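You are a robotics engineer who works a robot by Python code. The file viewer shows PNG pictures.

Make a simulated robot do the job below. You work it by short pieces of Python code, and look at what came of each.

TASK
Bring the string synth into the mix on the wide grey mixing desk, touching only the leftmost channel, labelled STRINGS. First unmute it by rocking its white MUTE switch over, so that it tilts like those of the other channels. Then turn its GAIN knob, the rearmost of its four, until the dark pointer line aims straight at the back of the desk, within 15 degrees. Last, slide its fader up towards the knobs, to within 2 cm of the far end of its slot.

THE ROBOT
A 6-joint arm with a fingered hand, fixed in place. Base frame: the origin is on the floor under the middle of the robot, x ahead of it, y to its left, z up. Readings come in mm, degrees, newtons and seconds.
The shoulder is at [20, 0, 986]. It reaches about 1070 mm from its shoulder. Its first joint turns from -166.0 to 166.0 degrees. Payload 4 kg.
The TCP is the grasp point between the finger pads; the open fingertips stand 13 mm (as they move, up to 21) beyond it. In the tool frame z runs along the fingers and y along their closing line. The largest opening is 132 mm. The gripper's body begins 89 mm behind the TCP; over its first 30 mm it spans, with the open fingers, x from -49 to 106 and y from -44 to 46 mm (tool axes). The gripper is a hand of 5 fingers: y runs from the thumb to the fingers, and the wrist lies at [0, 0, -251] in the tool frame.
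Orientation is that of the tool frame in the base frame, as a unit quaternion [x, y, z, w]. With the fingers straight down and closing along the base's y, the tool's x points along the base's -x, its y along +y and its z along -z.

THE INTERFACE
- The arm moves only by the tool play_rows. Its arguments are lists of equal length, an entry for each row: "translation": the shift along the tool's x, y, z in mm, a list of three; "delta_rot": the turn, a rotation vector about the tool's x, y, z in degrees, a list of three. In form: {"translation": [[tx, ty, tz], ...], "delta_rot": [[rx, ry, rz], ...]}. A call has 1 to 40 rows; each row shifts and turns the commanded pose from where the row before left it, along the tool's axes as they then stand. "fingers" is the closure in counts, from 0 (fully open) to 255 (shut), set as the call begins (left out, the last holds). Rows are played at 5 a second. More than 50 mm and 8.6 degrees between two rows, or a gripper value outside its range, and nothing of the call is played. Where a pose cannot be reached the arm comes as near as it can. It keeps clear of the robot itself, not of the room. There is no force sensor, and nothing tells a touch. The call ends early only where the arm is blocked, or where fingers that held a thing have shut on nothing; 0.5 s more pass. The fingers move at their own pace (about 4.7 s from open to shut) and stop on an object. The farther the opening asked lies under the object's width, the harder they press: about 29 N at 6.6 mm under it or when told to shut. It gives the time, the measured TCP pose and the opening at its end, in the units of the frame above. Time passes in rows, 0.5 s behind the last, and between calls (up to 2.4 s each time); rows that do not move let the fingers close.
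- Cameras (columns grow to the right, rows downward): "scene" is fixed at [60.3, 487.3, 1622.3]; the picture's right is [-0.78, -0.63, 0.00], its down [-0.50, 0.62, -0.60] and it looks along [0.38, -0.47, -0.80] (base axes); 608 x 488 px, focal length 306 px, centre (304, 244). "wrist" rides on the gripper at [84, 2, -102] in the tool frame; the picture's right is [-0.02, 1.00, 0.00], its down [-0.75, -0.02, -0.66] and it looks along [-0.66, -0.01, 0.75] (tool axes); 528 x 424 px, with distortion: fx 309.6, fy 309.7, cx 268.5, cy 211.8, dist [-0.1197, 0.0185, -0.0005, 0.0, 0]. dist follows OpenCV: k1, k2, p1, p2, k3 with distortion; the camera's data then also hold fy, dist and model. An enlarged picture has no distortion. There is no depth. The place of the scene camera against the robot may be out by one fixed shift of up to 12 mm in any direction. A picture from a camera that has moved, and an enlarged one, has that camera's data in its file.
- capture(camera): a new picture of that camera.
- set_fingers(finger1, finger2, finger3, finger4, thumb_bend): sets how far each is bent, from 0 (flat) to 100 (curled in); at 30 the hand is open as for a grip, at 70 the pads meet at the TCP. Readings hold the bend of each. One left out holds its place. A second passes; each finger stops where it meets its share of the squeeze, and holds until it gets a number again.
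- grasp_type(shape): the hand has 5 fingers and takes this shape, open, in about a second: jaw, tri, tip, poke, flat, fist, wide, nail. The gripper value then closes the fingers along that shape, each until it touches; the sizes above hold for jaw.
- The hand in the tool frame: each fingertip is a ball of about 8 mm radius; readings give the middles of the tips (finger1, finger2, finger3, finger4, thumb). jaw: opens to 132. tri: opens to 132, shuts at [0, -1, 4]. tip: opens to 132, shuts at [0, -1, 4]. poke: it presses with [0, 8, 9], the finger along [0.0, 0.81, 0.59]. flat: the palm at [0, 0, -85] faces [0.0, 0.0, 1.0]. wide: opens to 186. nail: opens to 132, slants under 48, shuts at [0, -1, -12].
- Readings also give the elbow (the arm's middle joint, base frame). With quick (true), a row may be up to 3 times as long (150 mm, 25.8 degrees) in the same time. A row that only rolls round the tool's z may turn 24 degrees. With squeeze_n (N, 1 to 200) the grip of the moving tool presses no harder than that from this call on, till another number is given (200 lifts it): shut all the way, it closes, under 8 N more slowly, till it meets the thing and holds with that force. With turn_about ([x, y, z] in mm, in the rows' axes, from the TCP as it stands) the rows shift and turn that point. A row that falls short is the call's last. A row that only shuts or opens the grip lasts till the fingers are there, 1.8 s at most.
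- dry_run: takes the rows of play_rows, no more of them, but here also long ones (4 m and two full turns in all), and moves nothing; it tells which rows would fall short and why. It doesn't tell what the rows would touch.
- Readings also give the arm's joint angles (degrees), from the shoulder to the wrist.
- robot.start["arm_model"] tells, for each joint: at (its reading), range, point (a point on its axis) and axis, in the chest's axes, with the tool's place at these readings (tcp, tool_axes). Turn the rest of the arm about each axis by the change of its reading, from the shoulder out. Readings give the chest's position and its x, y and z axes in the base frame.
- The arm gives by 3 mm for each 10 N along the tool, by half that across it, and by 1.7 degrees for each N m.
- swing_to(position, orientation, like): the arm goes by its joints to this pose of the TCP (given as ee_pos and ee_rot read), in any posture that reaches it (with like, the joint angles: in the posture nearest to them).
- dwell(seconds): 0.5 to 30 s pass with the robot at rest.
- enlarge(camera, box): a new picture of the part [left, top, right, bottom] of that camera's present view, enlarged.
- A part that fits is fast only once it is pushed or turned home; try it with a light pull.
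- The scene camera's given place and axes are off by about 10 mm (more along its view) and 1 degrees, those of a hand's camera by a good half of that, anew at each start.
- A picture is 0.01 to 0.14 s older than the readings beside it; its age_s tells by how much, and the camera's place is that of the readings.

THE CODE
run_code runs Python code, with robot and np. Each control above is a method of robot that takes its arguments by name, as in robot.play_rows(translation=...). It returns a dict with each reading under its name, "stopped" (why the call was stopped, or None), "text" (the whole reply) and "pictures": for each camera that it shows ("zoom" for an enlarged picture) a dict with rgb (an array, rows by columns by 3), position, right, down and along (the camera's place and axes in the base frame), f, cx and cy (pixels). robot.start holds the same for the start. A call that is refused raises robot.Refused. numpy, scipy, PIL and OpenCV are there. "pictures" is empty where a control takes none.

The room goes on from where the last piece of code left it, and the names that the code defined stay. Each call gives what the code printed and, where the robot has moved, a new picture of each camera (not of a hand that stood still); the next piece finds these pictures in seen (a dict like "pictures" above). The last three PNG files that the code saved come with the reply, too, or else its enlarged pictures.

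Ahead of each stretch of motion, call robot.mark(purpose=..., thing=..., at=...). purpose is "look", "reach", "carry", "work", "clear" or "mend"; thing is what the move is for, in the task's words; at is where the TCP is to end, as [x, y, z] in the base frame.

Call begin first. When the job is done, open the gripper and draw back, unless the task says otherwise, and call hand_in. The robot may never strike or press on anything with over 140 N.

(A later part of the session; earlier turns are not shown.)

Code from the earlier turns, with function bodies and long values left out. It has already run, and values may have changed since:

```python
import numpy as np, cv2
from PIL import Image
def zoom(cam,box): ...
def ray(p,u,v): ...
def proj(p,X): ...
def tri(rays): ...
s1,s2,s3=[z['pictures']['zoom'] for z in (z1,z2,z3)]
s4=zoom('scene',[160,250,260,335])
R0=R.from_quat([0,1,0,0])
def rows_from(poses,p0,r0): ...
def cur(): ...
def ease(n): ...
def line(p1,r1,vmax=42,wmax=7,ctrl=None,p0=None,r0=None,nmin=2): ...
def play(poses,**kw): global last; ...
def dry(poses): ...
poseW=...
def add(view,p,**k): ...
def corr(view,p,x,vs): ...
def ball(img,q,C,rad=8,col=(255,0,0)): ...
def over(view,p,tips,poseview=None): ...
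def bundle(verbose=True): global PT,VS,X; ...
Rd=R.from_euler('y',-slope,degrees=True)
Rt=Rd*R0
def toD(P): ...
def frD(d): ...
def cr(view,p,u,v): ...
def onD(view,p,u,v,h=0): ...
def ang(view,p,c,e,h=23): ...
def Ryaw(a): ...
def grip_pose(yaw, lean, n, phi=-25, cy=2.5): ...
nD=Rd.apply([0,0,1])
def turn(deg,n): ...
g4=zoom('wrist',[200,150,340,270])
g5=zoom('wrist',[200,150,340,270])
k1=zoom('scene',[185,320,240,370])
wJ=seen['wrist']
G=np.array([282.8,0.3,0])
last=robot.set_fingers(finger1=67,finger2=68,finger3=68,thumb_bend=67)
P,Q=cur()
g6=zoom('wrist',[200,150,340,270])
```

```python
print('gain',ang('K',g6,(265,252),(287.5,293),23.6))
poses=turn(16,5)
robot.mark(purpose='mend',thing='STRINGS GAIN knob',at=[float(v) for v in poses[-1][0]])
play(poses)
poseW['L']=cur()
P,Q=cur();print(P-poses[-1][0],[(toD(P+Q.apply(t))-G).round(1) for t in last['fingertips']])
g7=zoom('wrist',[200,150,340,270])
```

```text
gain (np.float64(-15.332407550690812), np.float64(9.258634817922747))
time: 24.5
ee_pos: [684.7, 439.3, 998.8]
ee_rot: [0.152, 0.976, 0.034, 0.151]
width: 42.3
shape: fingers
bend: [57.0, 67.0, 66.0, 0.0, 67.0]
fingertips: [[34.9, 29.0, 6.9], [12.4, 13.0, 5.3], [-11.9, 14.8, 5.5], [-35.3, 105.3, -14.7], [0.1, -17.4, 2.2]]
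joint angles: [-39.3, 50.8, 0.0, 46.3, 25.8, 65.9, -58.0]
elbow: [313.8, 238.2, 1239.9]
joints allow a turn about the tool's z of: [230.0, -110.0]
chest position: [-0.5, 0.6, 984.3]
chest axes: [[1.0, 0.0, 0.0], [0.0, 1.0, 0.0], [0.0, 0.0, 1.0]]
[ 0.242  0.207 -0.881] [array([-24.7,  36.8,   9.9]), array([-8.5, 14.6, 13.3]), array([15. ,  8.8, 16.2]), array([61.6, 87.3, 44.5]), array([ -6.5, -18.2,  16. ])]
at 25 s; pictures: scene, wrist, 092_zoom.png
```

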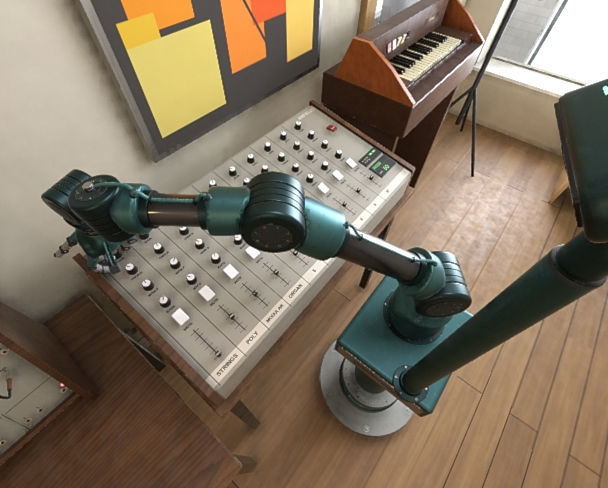

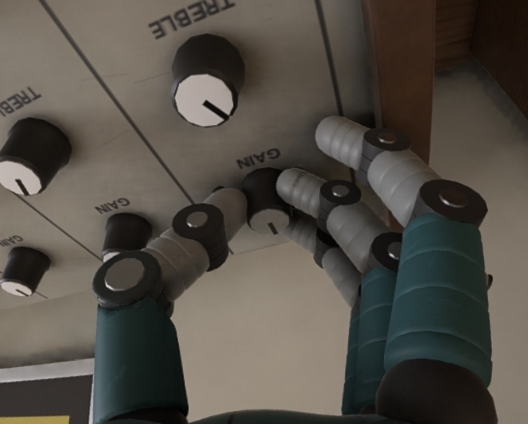

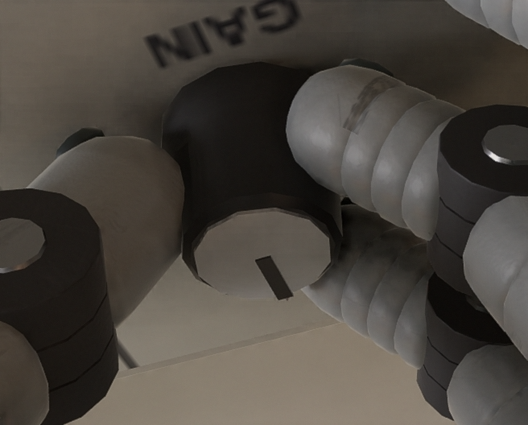

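```python
print('gain',ang('L',g7,(262,258),(285,298),23.6))
robot.mark(purpose='clear',thing='STRINGS GAIN knob',at=[float(v) for v in cur()[0]])
last=robot.set_fingers(finger2=58,finger3=58,thumb_bend=58);print(last['text'])
poseW['M']=cur()
P,Q=cur();print([(toD(P+Q.apply(t))-G).round(1) for t in last['fingertips']])
g8=zoom('wrist',[200,150,340,270])
for nm,uv,h in [('far end',(115,95),0),('near end',(383,358),0),('last tick L',(322,389),0),('last tick R',(400,309),0),('first tick',(129,118),0)]+[('cap',(357,324),h) for h in (8,12,16,20)]:
    print(nm,onD('S',k1,*uv,h).round(1))
print('cap w',onD('S',k1,340,339,15),onD('S',k1,374,309,15),'len',onD('S',k1,343,310,15),onD('S',k1,373,341,15))
```

```text
gain (np.float64(1.1495702557659853), np.float64(8.962034603253485))
time: 25.7
ee_pos: [684.5, 439.4, 999.1]
ee_rot: [0.154, 0.976, 0.035, 0.151]
width: 54.6
shape: fingers
bend: [57.0, 57.0, 57.0, 0.0, 57.0]
fingertips: [[34.9, 29.0, 6.9], [11.8, 28.4, 4.7], [-12.9, 28.7, 5.5], [-35.3, 105.3, -14.7], [-0.3, -31.8, 3.4]]
joint angles: [-39.3, 50.8, 0.0, 46.4, 25.7, 65.9, -57.9]
elbow: [310.4, 238.0, 1242.3]
chest position: [-0.5, 0.6, 984.3]
chest axes: [[1.0, 0.0, 0.0], [0.0, 1.0, 0.0], [0.0, 0.0, 1.0]]
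[array([-24.7,  37. ,  10.3]), array([-3.4, 29.2, 15.3]), array([20. , 21.8, 17.5]), array([61.8, 87.1, 45. ]), array([-10.6, -31.8,  14.2])]
far end [0.3 0.1 0. ]
near end [-91.3   0.3   0. ]
last tick L [-85.9  14.    0. ]
last tick R [-86.1  -9.8   0. ]
first tick [-6.3  1.6  0. ]
cap [-82.8  -0.5   8. ]
cap [-83.6  -0.3  12. ]
cap [-84.3  -0.   16. ]
cap [-85.1   0.2  20. ]
cap w [-83.708   4.643  15.   ] [-84.564  -4.864  15.   ] len [-79.49   -0.142  15.   ] [-89.588   0.108  15.   ]
at 26 s; pictures: scene, wrist, 095_zoom.png
```

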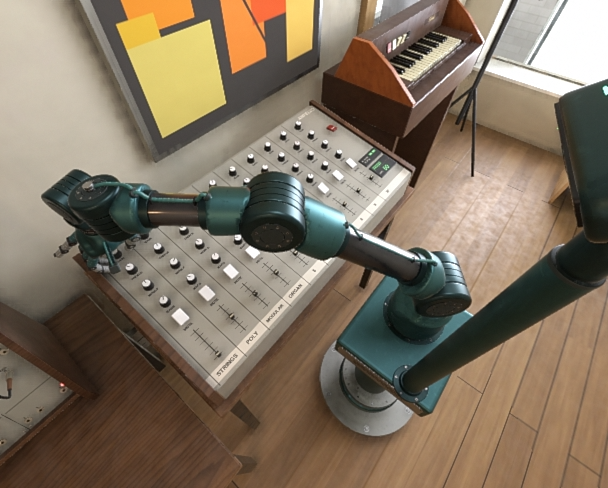

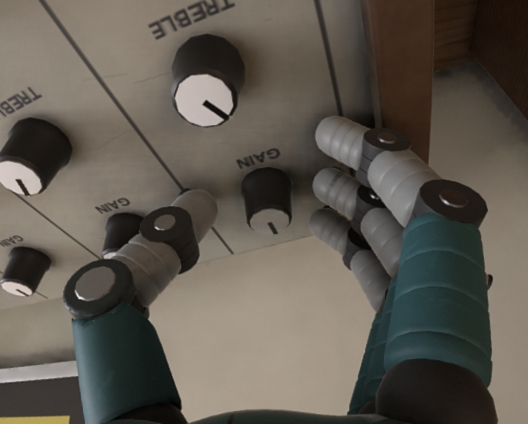

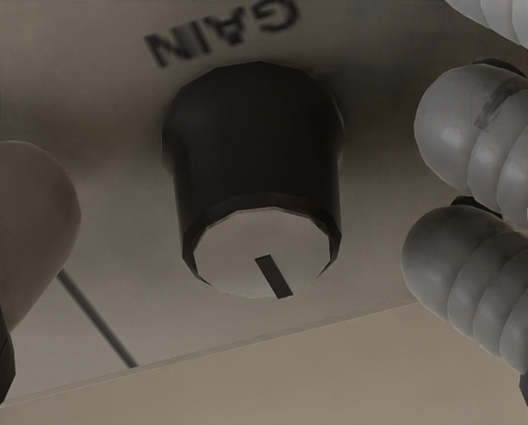

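```python
print('gain',ang('M',g8,(262,257),(284.5,296),23.6))
P,Q=cur()
p=frD([-108,60,52])
poses=line(p,Rt,vmax=44,wmax=6,ctrl=[P+110*nD,P+100*nD+Rd.apply([-10,0,0]),p+45*nD+Rd.apply([60,0,0])])
for pp,qq in poses: print(toD(pp).round(0),[round(toD(pp+qq.apply(t))[2]) for t in last['fingertips']])
T,D=rows_from(poses,P,Q);t=robot.dry_run(translation=T,delta_rot=D)['text'];print(t)
if t.startswith('every'):
    robot.mark(purpose='reach',thing='STRINGS fader',at=[float(v) for v in p])
    play(poses)
    poseW['N']=cur()
    P,Q=cur();print([(toD(P+Q.apply(t))).round(1) for t in last['fingertips']])
    n1=zoom('wrist',[70,110,250,280])
```

```text
gain (np.float64(1.160995511828172), np.float64(8.75043179674172))
[281.  -1.  24.] [14, 19, 21, 49, 18]
[281.  -1.  35.] [26, 31, 33, 60, 30]
[280.  -1.  54.] [45, 50, 52, 79, 49]
[273.   0.  79.] [69, 74, 76, 102, 74]
[249.   4.  98.] [89, 93, 95, 121, 93]
[214.  10. 105.] [96, 101, 102, 127, 100]
[175.  17. 106.] [97, 101, 103, 127, 102]
[134.  24. 104.] [95, 99, 100, 124, 100]
[ 92.  31. 100.] [91, 95, 96, 119, 96]
[52. 38. 94.] [86, 90, 90, 113, 90]
[13. 45. 88.] [80, 83, 83, 105, 84]
[-22.  50.  81.] [74, 76, 76, 98, 77]
[-53.  54.  74.] [67, 69, 69, 90, 70]
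[-77.  58.  67.] [59, 62, 61, 82, 63]
[-95.  59.  60.] [53, 55, 54, 75, 56]
[-105.   60.   54.] [47, 50, 49, 69, 51]
[-108.   60.   52.] [45, 47, 46, 67, 49]
would fall short: row 4 (row 4: the arm can't take that pose from this posture; short by 9.0 mm and 0.0 degrees; another posture of the arm reaches the last pose)
fingertips at the last pose, as now bent (base frame): [[263.0, 528.0, 950.0], [285.0, 528.0, 956.0], [309.0, 528.0, 960.0], [328.0, 604.0, 984.0], [297.0, 467.0, 960.0]]
at 26 s; pictures: scene, wrist
```

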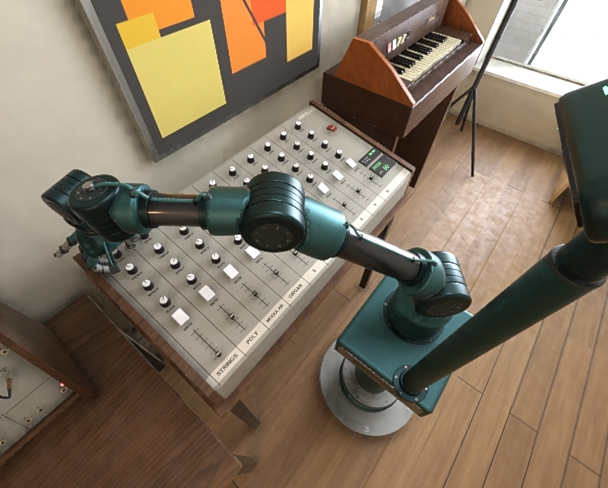

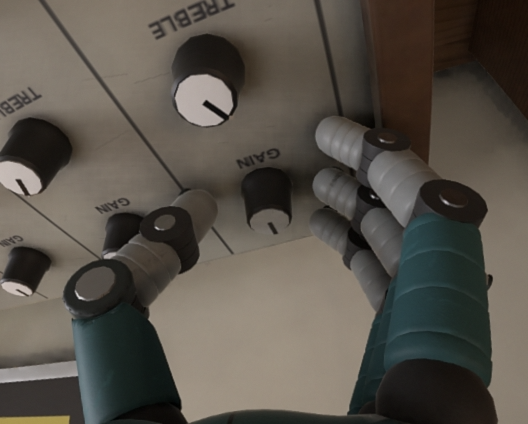

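```python
P,Q=cur()
poses=line(p,Rt,vmax=42,wmax=6,ctrl=[P+75*nD+Rd.apply([-4,0,0]),P+70*nD+Rd.apply([-45,0,0]),p+30*nD+Rd.apply([60,0,0])])
for pp,qq in poses[:8]: print(toD(pp).round(0),[round(toD(pp+qq.apply(t))[2]) for t in last['fingertips']])
T,D=rows_from(poses,P,Q);t=robot.dry_run(translation=T,delta_rot=D)['text'];print(t)
if t.startswith('every'):
    robot.mark(purpose='reach',thing='STRINGS fader',at=[float(v) for v in p])
    play(poses)
    poseW['N']=cur()
    P,Q=cur();print([(toD(P+Q.apply(t))).round(1) for t in last['fingertips']])
    n1=zoom('wrist',[70,110,250,280])
```

```text
[281.  -1.  23.] [14, 19, 21, 49, 18]
[280.  -1.  34.] [25, 30, 32, 59, 29]
[274.  -1.  51.] [42, 46, 48, 75, 46]
[257.   1.  67.] [58, 63, 64, 91, 62]
[230.   5.  76.] [67, 72, 74, 99, 72]
[197.  11.  81.] [72, 76, 78, 103, 76]
[160.  17.  82.] [74, 78, 79, 103, 78]
[122.  24.  82.] [73, 77, 78, 102, 77]
every row is in reach
fingertips at the last pose, as now bent (base frame): [[263.0, 528.0, 950.0], [285.0, 528.0, 956.0], [308.0, 528.0, 960.0], [327.0, 604.0, 984.0], [296.0, 467.0, 960.0]]
time: 29.6
ee_pos: [295.5, 498.9, 963.4]
ee_rot: [0.001, 0.996, -0.002, 0.09]
width: 54.6
shape: fingers
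bend: [57.0, 57.0, 57.0, 0.0, 57.0]
fingertips: [[34.9, 29.0, 6.9], [11.8, 28.4, 4.7], [-12.9, 28.7, 5.5], [-35.3, 105.3, -14.7], [-0.3, -31.8, 3.4]]
joint angles: [-67.5, 25.8, 0.0, 98.6, 15.3, 50.7, -34.8]
elbow: [109.7, 218.9, 1374.3]
joints allow a turn about the tool's z of: [200.0, -130.0]
chest position: [-0.5, 0.6, 984.3]
chest axes: [[1.0, 0.0, 0.0], [0.0, 1.0, 0.0], [0.0, 0.0, 1.0]]
[array([-142.9,   87.2,   44.7]), array([-119.8,   86.6,   47.1]), array([-95.1,  86.9,  46.4]), array([-72.7, 163.5,  66.4]), array([-107.9,   26.4,   48.7])]
at 30 s; pictures: scene, wrist, 101_zoom.png
```

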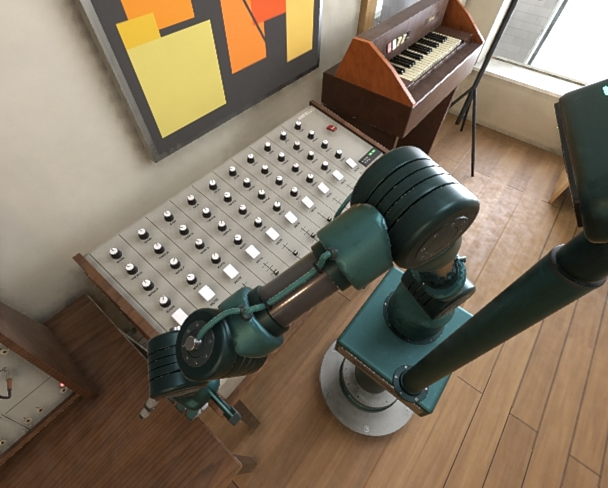

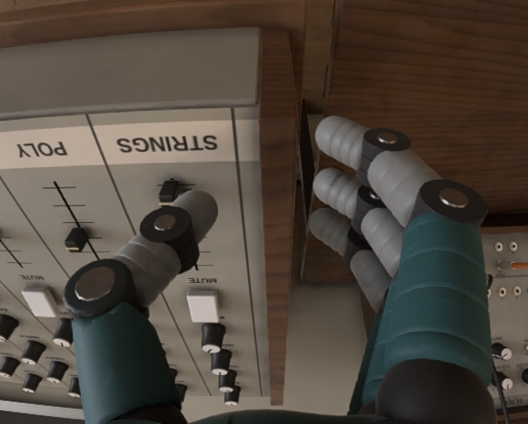

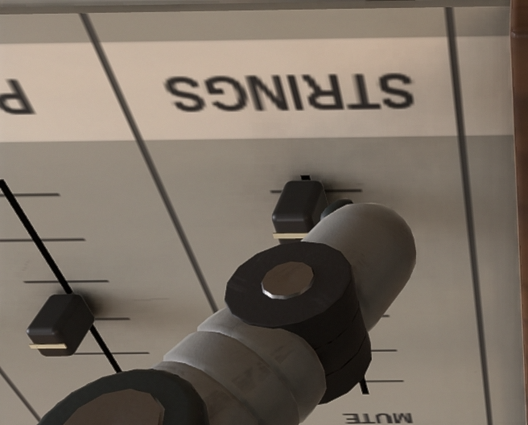

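```python
print('near end',onD('N',n1,305,176,0),'far end',onD('N',n1,366,393,0),'poly near',onD('N',n1,2,181,0))
Pp,e=tri([cr('N',n1,290,236),cr('S',k1,357,324)]);print('cap',toD(Pp),e)
Pp,e=tri([cr('N',n1,48,346),cr('S',s4,428,378)]);print('cap2',toD(Pp),e)
print('cap foot front',onD('N',n1,305,181,1))
s6=zoom('scene',[95,225,160,280])
```

```text
near end [-90.713  -0.149   0.   ] far end [0.41  0.214 0.   ] poly near [-90.246 -79.955   0.   ]
cap [-84.964  -0.4    17.729] [0.5628442094847764, 0.5628442094848284]
cap2 [-45.846 -78.991  18.32 ] [0.19849240473732582, 0.19849240473744292]
cap foot front [-89.838  -0.109   1.   ]
at 30 s; pictures: 103_zoom.png
```

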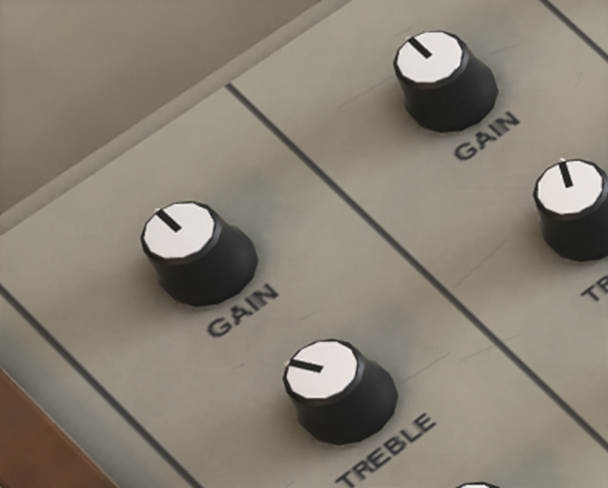

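```python
p=frD([-107,59.3,17.3])
robot.mark(purpose='reach',thing='STRINGS fader',at=[float(v) for v in p])
play(line(p,Rt,vmax=7.5),fingers=60)
poseW['O']=cur()
P,Q=cur();print(toD(P),[(toD(P+Q.apply(t))).round(1) for t in last['fingertips']])
n2=zoom('wrist',[50,130,230,300])
Image.fromarray(over('O',n2,last['fingertips'])).save('o1.png')
```

```text
time: 31.6
ee_pos: [303.6, 499.5, 928.7]
ee_rot: [0.001, 0.996, 0.002, 0.087]
width: 99.5
shape: tip
bend: [1.0, 40.0, 39.0, 2.0, 41.0]
fingertips: [[35.0, 102.0, -12.0], [11.3, 58.4, 5.1], [-11.9, 57.7, 6.3], [-34.6, 100.8, -9.5], [-0.2, -60.0, 3.9]]
joint angles: [-66.3, 28.2, 0.0, 100.5, 13.2, 46.3, -33.6]
elbow: [118.1, 230.5, 1366.8]
joints allow a turn about the tool's z of: [200.0, -130.0]
chest position: [-0.5, 0.6, 984.3]
chest axes: [[1.0, 0.0, 0.0], [0.0, 1.0, 0.0], [0.0, 0.0, 1.0]]
[-106.168   58.8     16.385] [array([-140.9,  160.8,   28.8]), array([-117.3,  117.2,   11.5]), array([-94.1, 116.5,  10.3]), array([-71.3, 159.5,  26.3]), array([-106.1,   -1.2,   12.3])]
at 32 s; pictures: scene, wrist, o1.png
```

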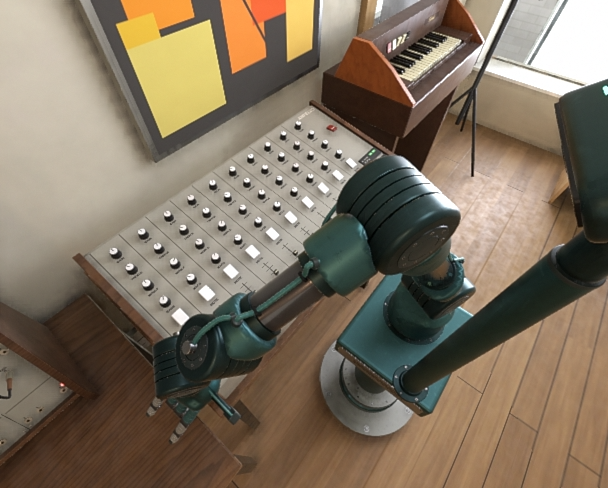

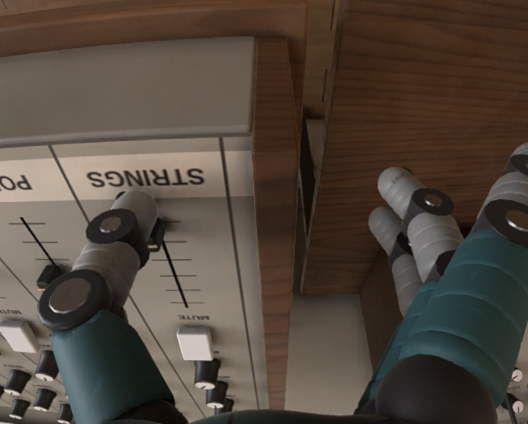

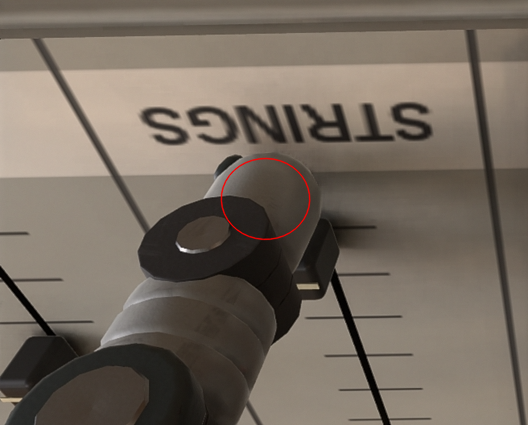

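```python
P,Q=cur()
p=P+Rd.apply([82.5,1.2,1.0])
robot.mark(purpose='work',thing='STRINGS fader',at=[float(v) for v in p])
play(line(p,Q,vmax=13,ctrl=[P+Rd.apply([5,1.2,1.0])]))
poseW['P']=cur()
P,Q=cur();print(toD(P),[(toD(P+Q.apply(t))).round(1) for t in last['fingertips']])
n3=zoom('wrist',[50,130,230,300])
```

```text
time: 34.1
ee_pos: [383.3, 499.9, 944.6]
ee_rot: [0.001, 0.996, 0.002, 0.087]
width: 101.5
shape: tip
bend: [1.0, 40.0, 39.0, 2.0, 40.0]
fingertips: [[35.0, 102.0, -12.0], [11.3, 58.4, 5.1], [-11.9, 57.7, 6.3], [-34.6, 100.8, -9.5], [-0.4, -60.9, 3.8]]
joint angles: [-59.3, 31.8, 0.0, 91.2, 13.5, 50.9, -41.6]
elbow: [160.5, 234.3, 1352.1]
joints allow a turn about the tool's z of: [210.0, -130.0]
chest position: [-0.5, 0.6, 984.3]
chest axes: [[1.0, 0.0, 0.0], [0.0, 1.0, 0.0], [0.0, 0.0, 1.0]]
[-24.918  59.2    18.203] [array([-59.7, 161.2,  30.6]), array([-36.1, 117.6,  13.3]), array([-12.9, 116.9,  12.1]), array([  9.9, 159.9,  28.1]), array([-24.7,  -1.7,  14.2])]
at 34 s; pictures: scene, wrist, 108_zoom.png
```

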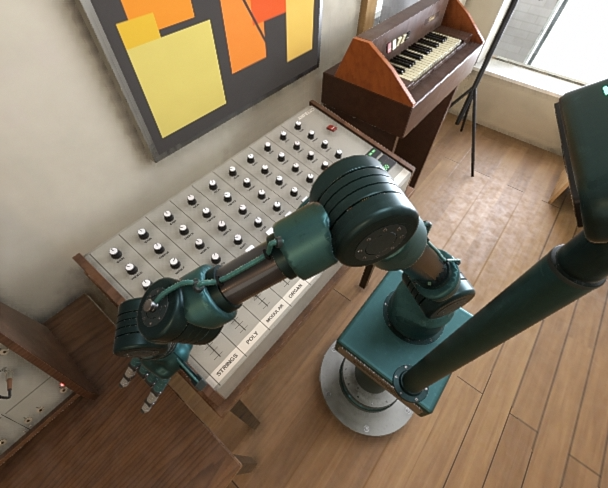

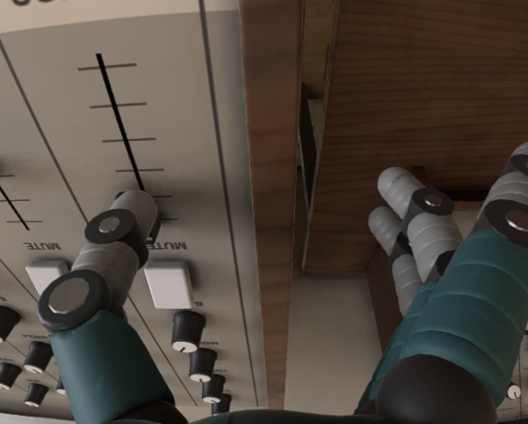

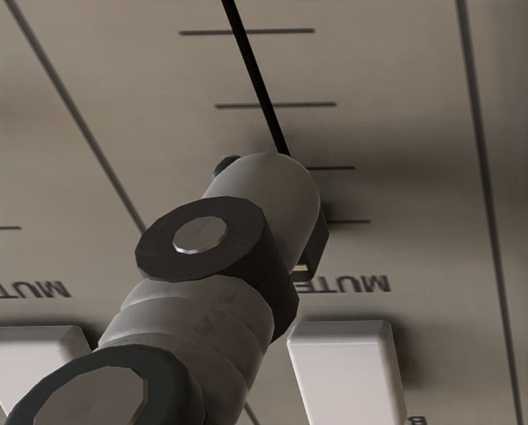

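```python
print('cap',onD('P',n3,302,268,18))
P,Q=cur()
p=np.array([410,330,1130.])
poses=line(p,Rt,vmax=40,ctrl=[P+Rd.apply([-28,0,35]),P+Rd.apply([-10,0,130])])
T,D=rows_from(poses,P,Q);t=robot.dry_run(translation=T,delta_rot=D)['text'];print(t)
if t.startswith('every'):
    robot.mark(purpose='clear',thing='mixing desk',at=[float(v) for v in p])
    play(poses,fingers=0)
    y1=zoom('scene',[70,200,310,410]);y2=zoom('scene',[160,280,270,385]);y3=zoom('scene',[95,225,160,280])
```

```text
cap [-9.522  5.053 18.   ]
every row is in reach
fingertips at the last pose, as now bent (base frame): [[375.0, 434.0, 1135.0], [400.0, 390.0, 1123.0], [424.0, 390.0, 1126.0], [444.0, 433.0, 1145.0], [413.0, 271.0, 1127.0]]
time: 37.1
ee_pos: [411.9, 331.3, 1130.1]
ee_rot: [-0.002, 0.996, 0.0, 0.086]
width: 131.2
shape: tip
bend: [1.0, 29.0, 30.0, 2.0, 31.0]
fingertips: [[34.7, 102.9, -10.8], [11.9, 74.5, 5.1], [-11.6, 73.6, 4.5], [-34.6, 100.8, -9.5], [0.1, -76.6, 3.1]]
joint angles: [-46.9, 11.3, 0.0, 92.8, 19.5, 68.0, -61.9]
elbow: [105.7, 93.9, 1424.6]
joints allow a turn about the tool's z of: [230.0, -110.0]
chest position: [-0.5, 0.6, 984.3]
chest axes: [[1.0, 0.0, 0.0], [0.0, 1.0, 0.0], [0.0, 0.0, 1.0]]
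at 37 s; pictures: scene, wrist, 112_zoom.png, 113_zoom.png, 114_zoom.png
```

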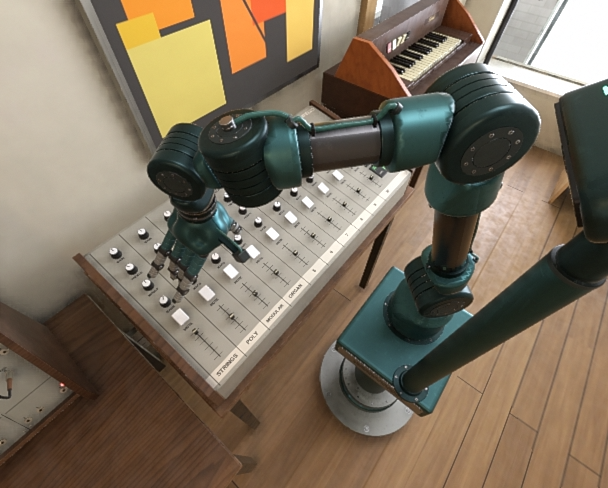

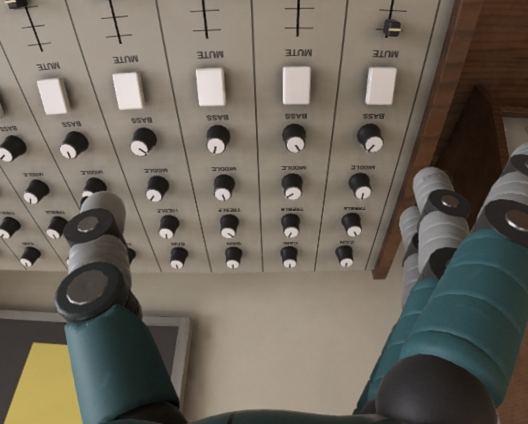

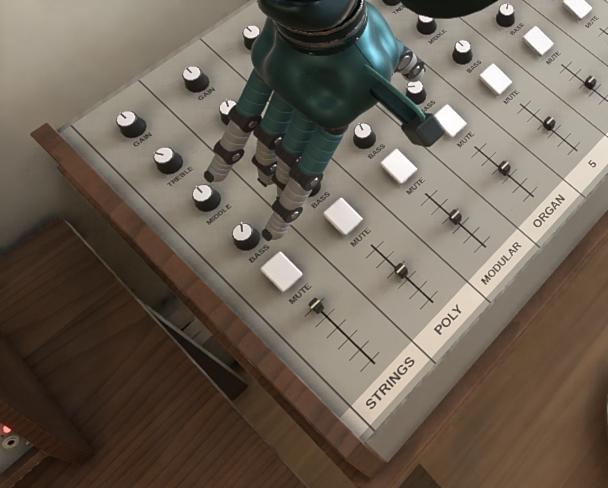

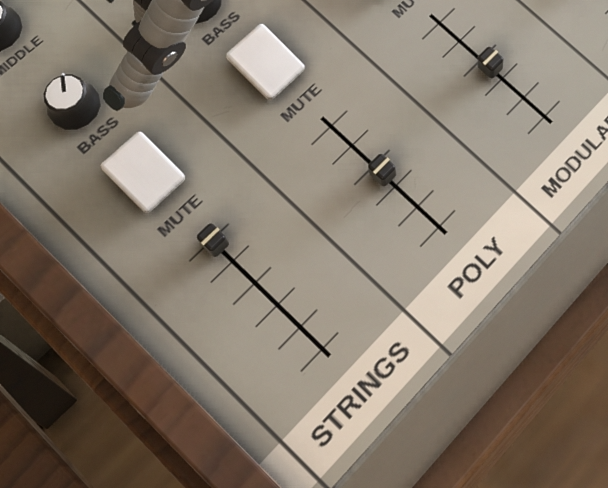

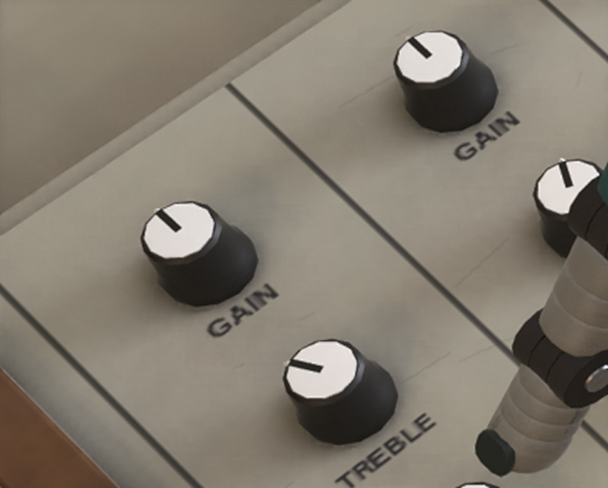

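```python
print('gain deg',ang('S',y3,(179,230),(158,209),23.6),'fader',onD('S',y2,210,237,18),'slot end',onD('S',s3,204,232,0))
```

```text
gain deg (np.float64(-0.5189374548598072), np.float64(9.46103354878503)) fader [-9.989  0.737 18.   ] slot end [-0.579 -0.108  0.   ]
at 37 s; pictures: none, as the robot has not moved
```

Request:
hand_in()

```text
Handed in.
```

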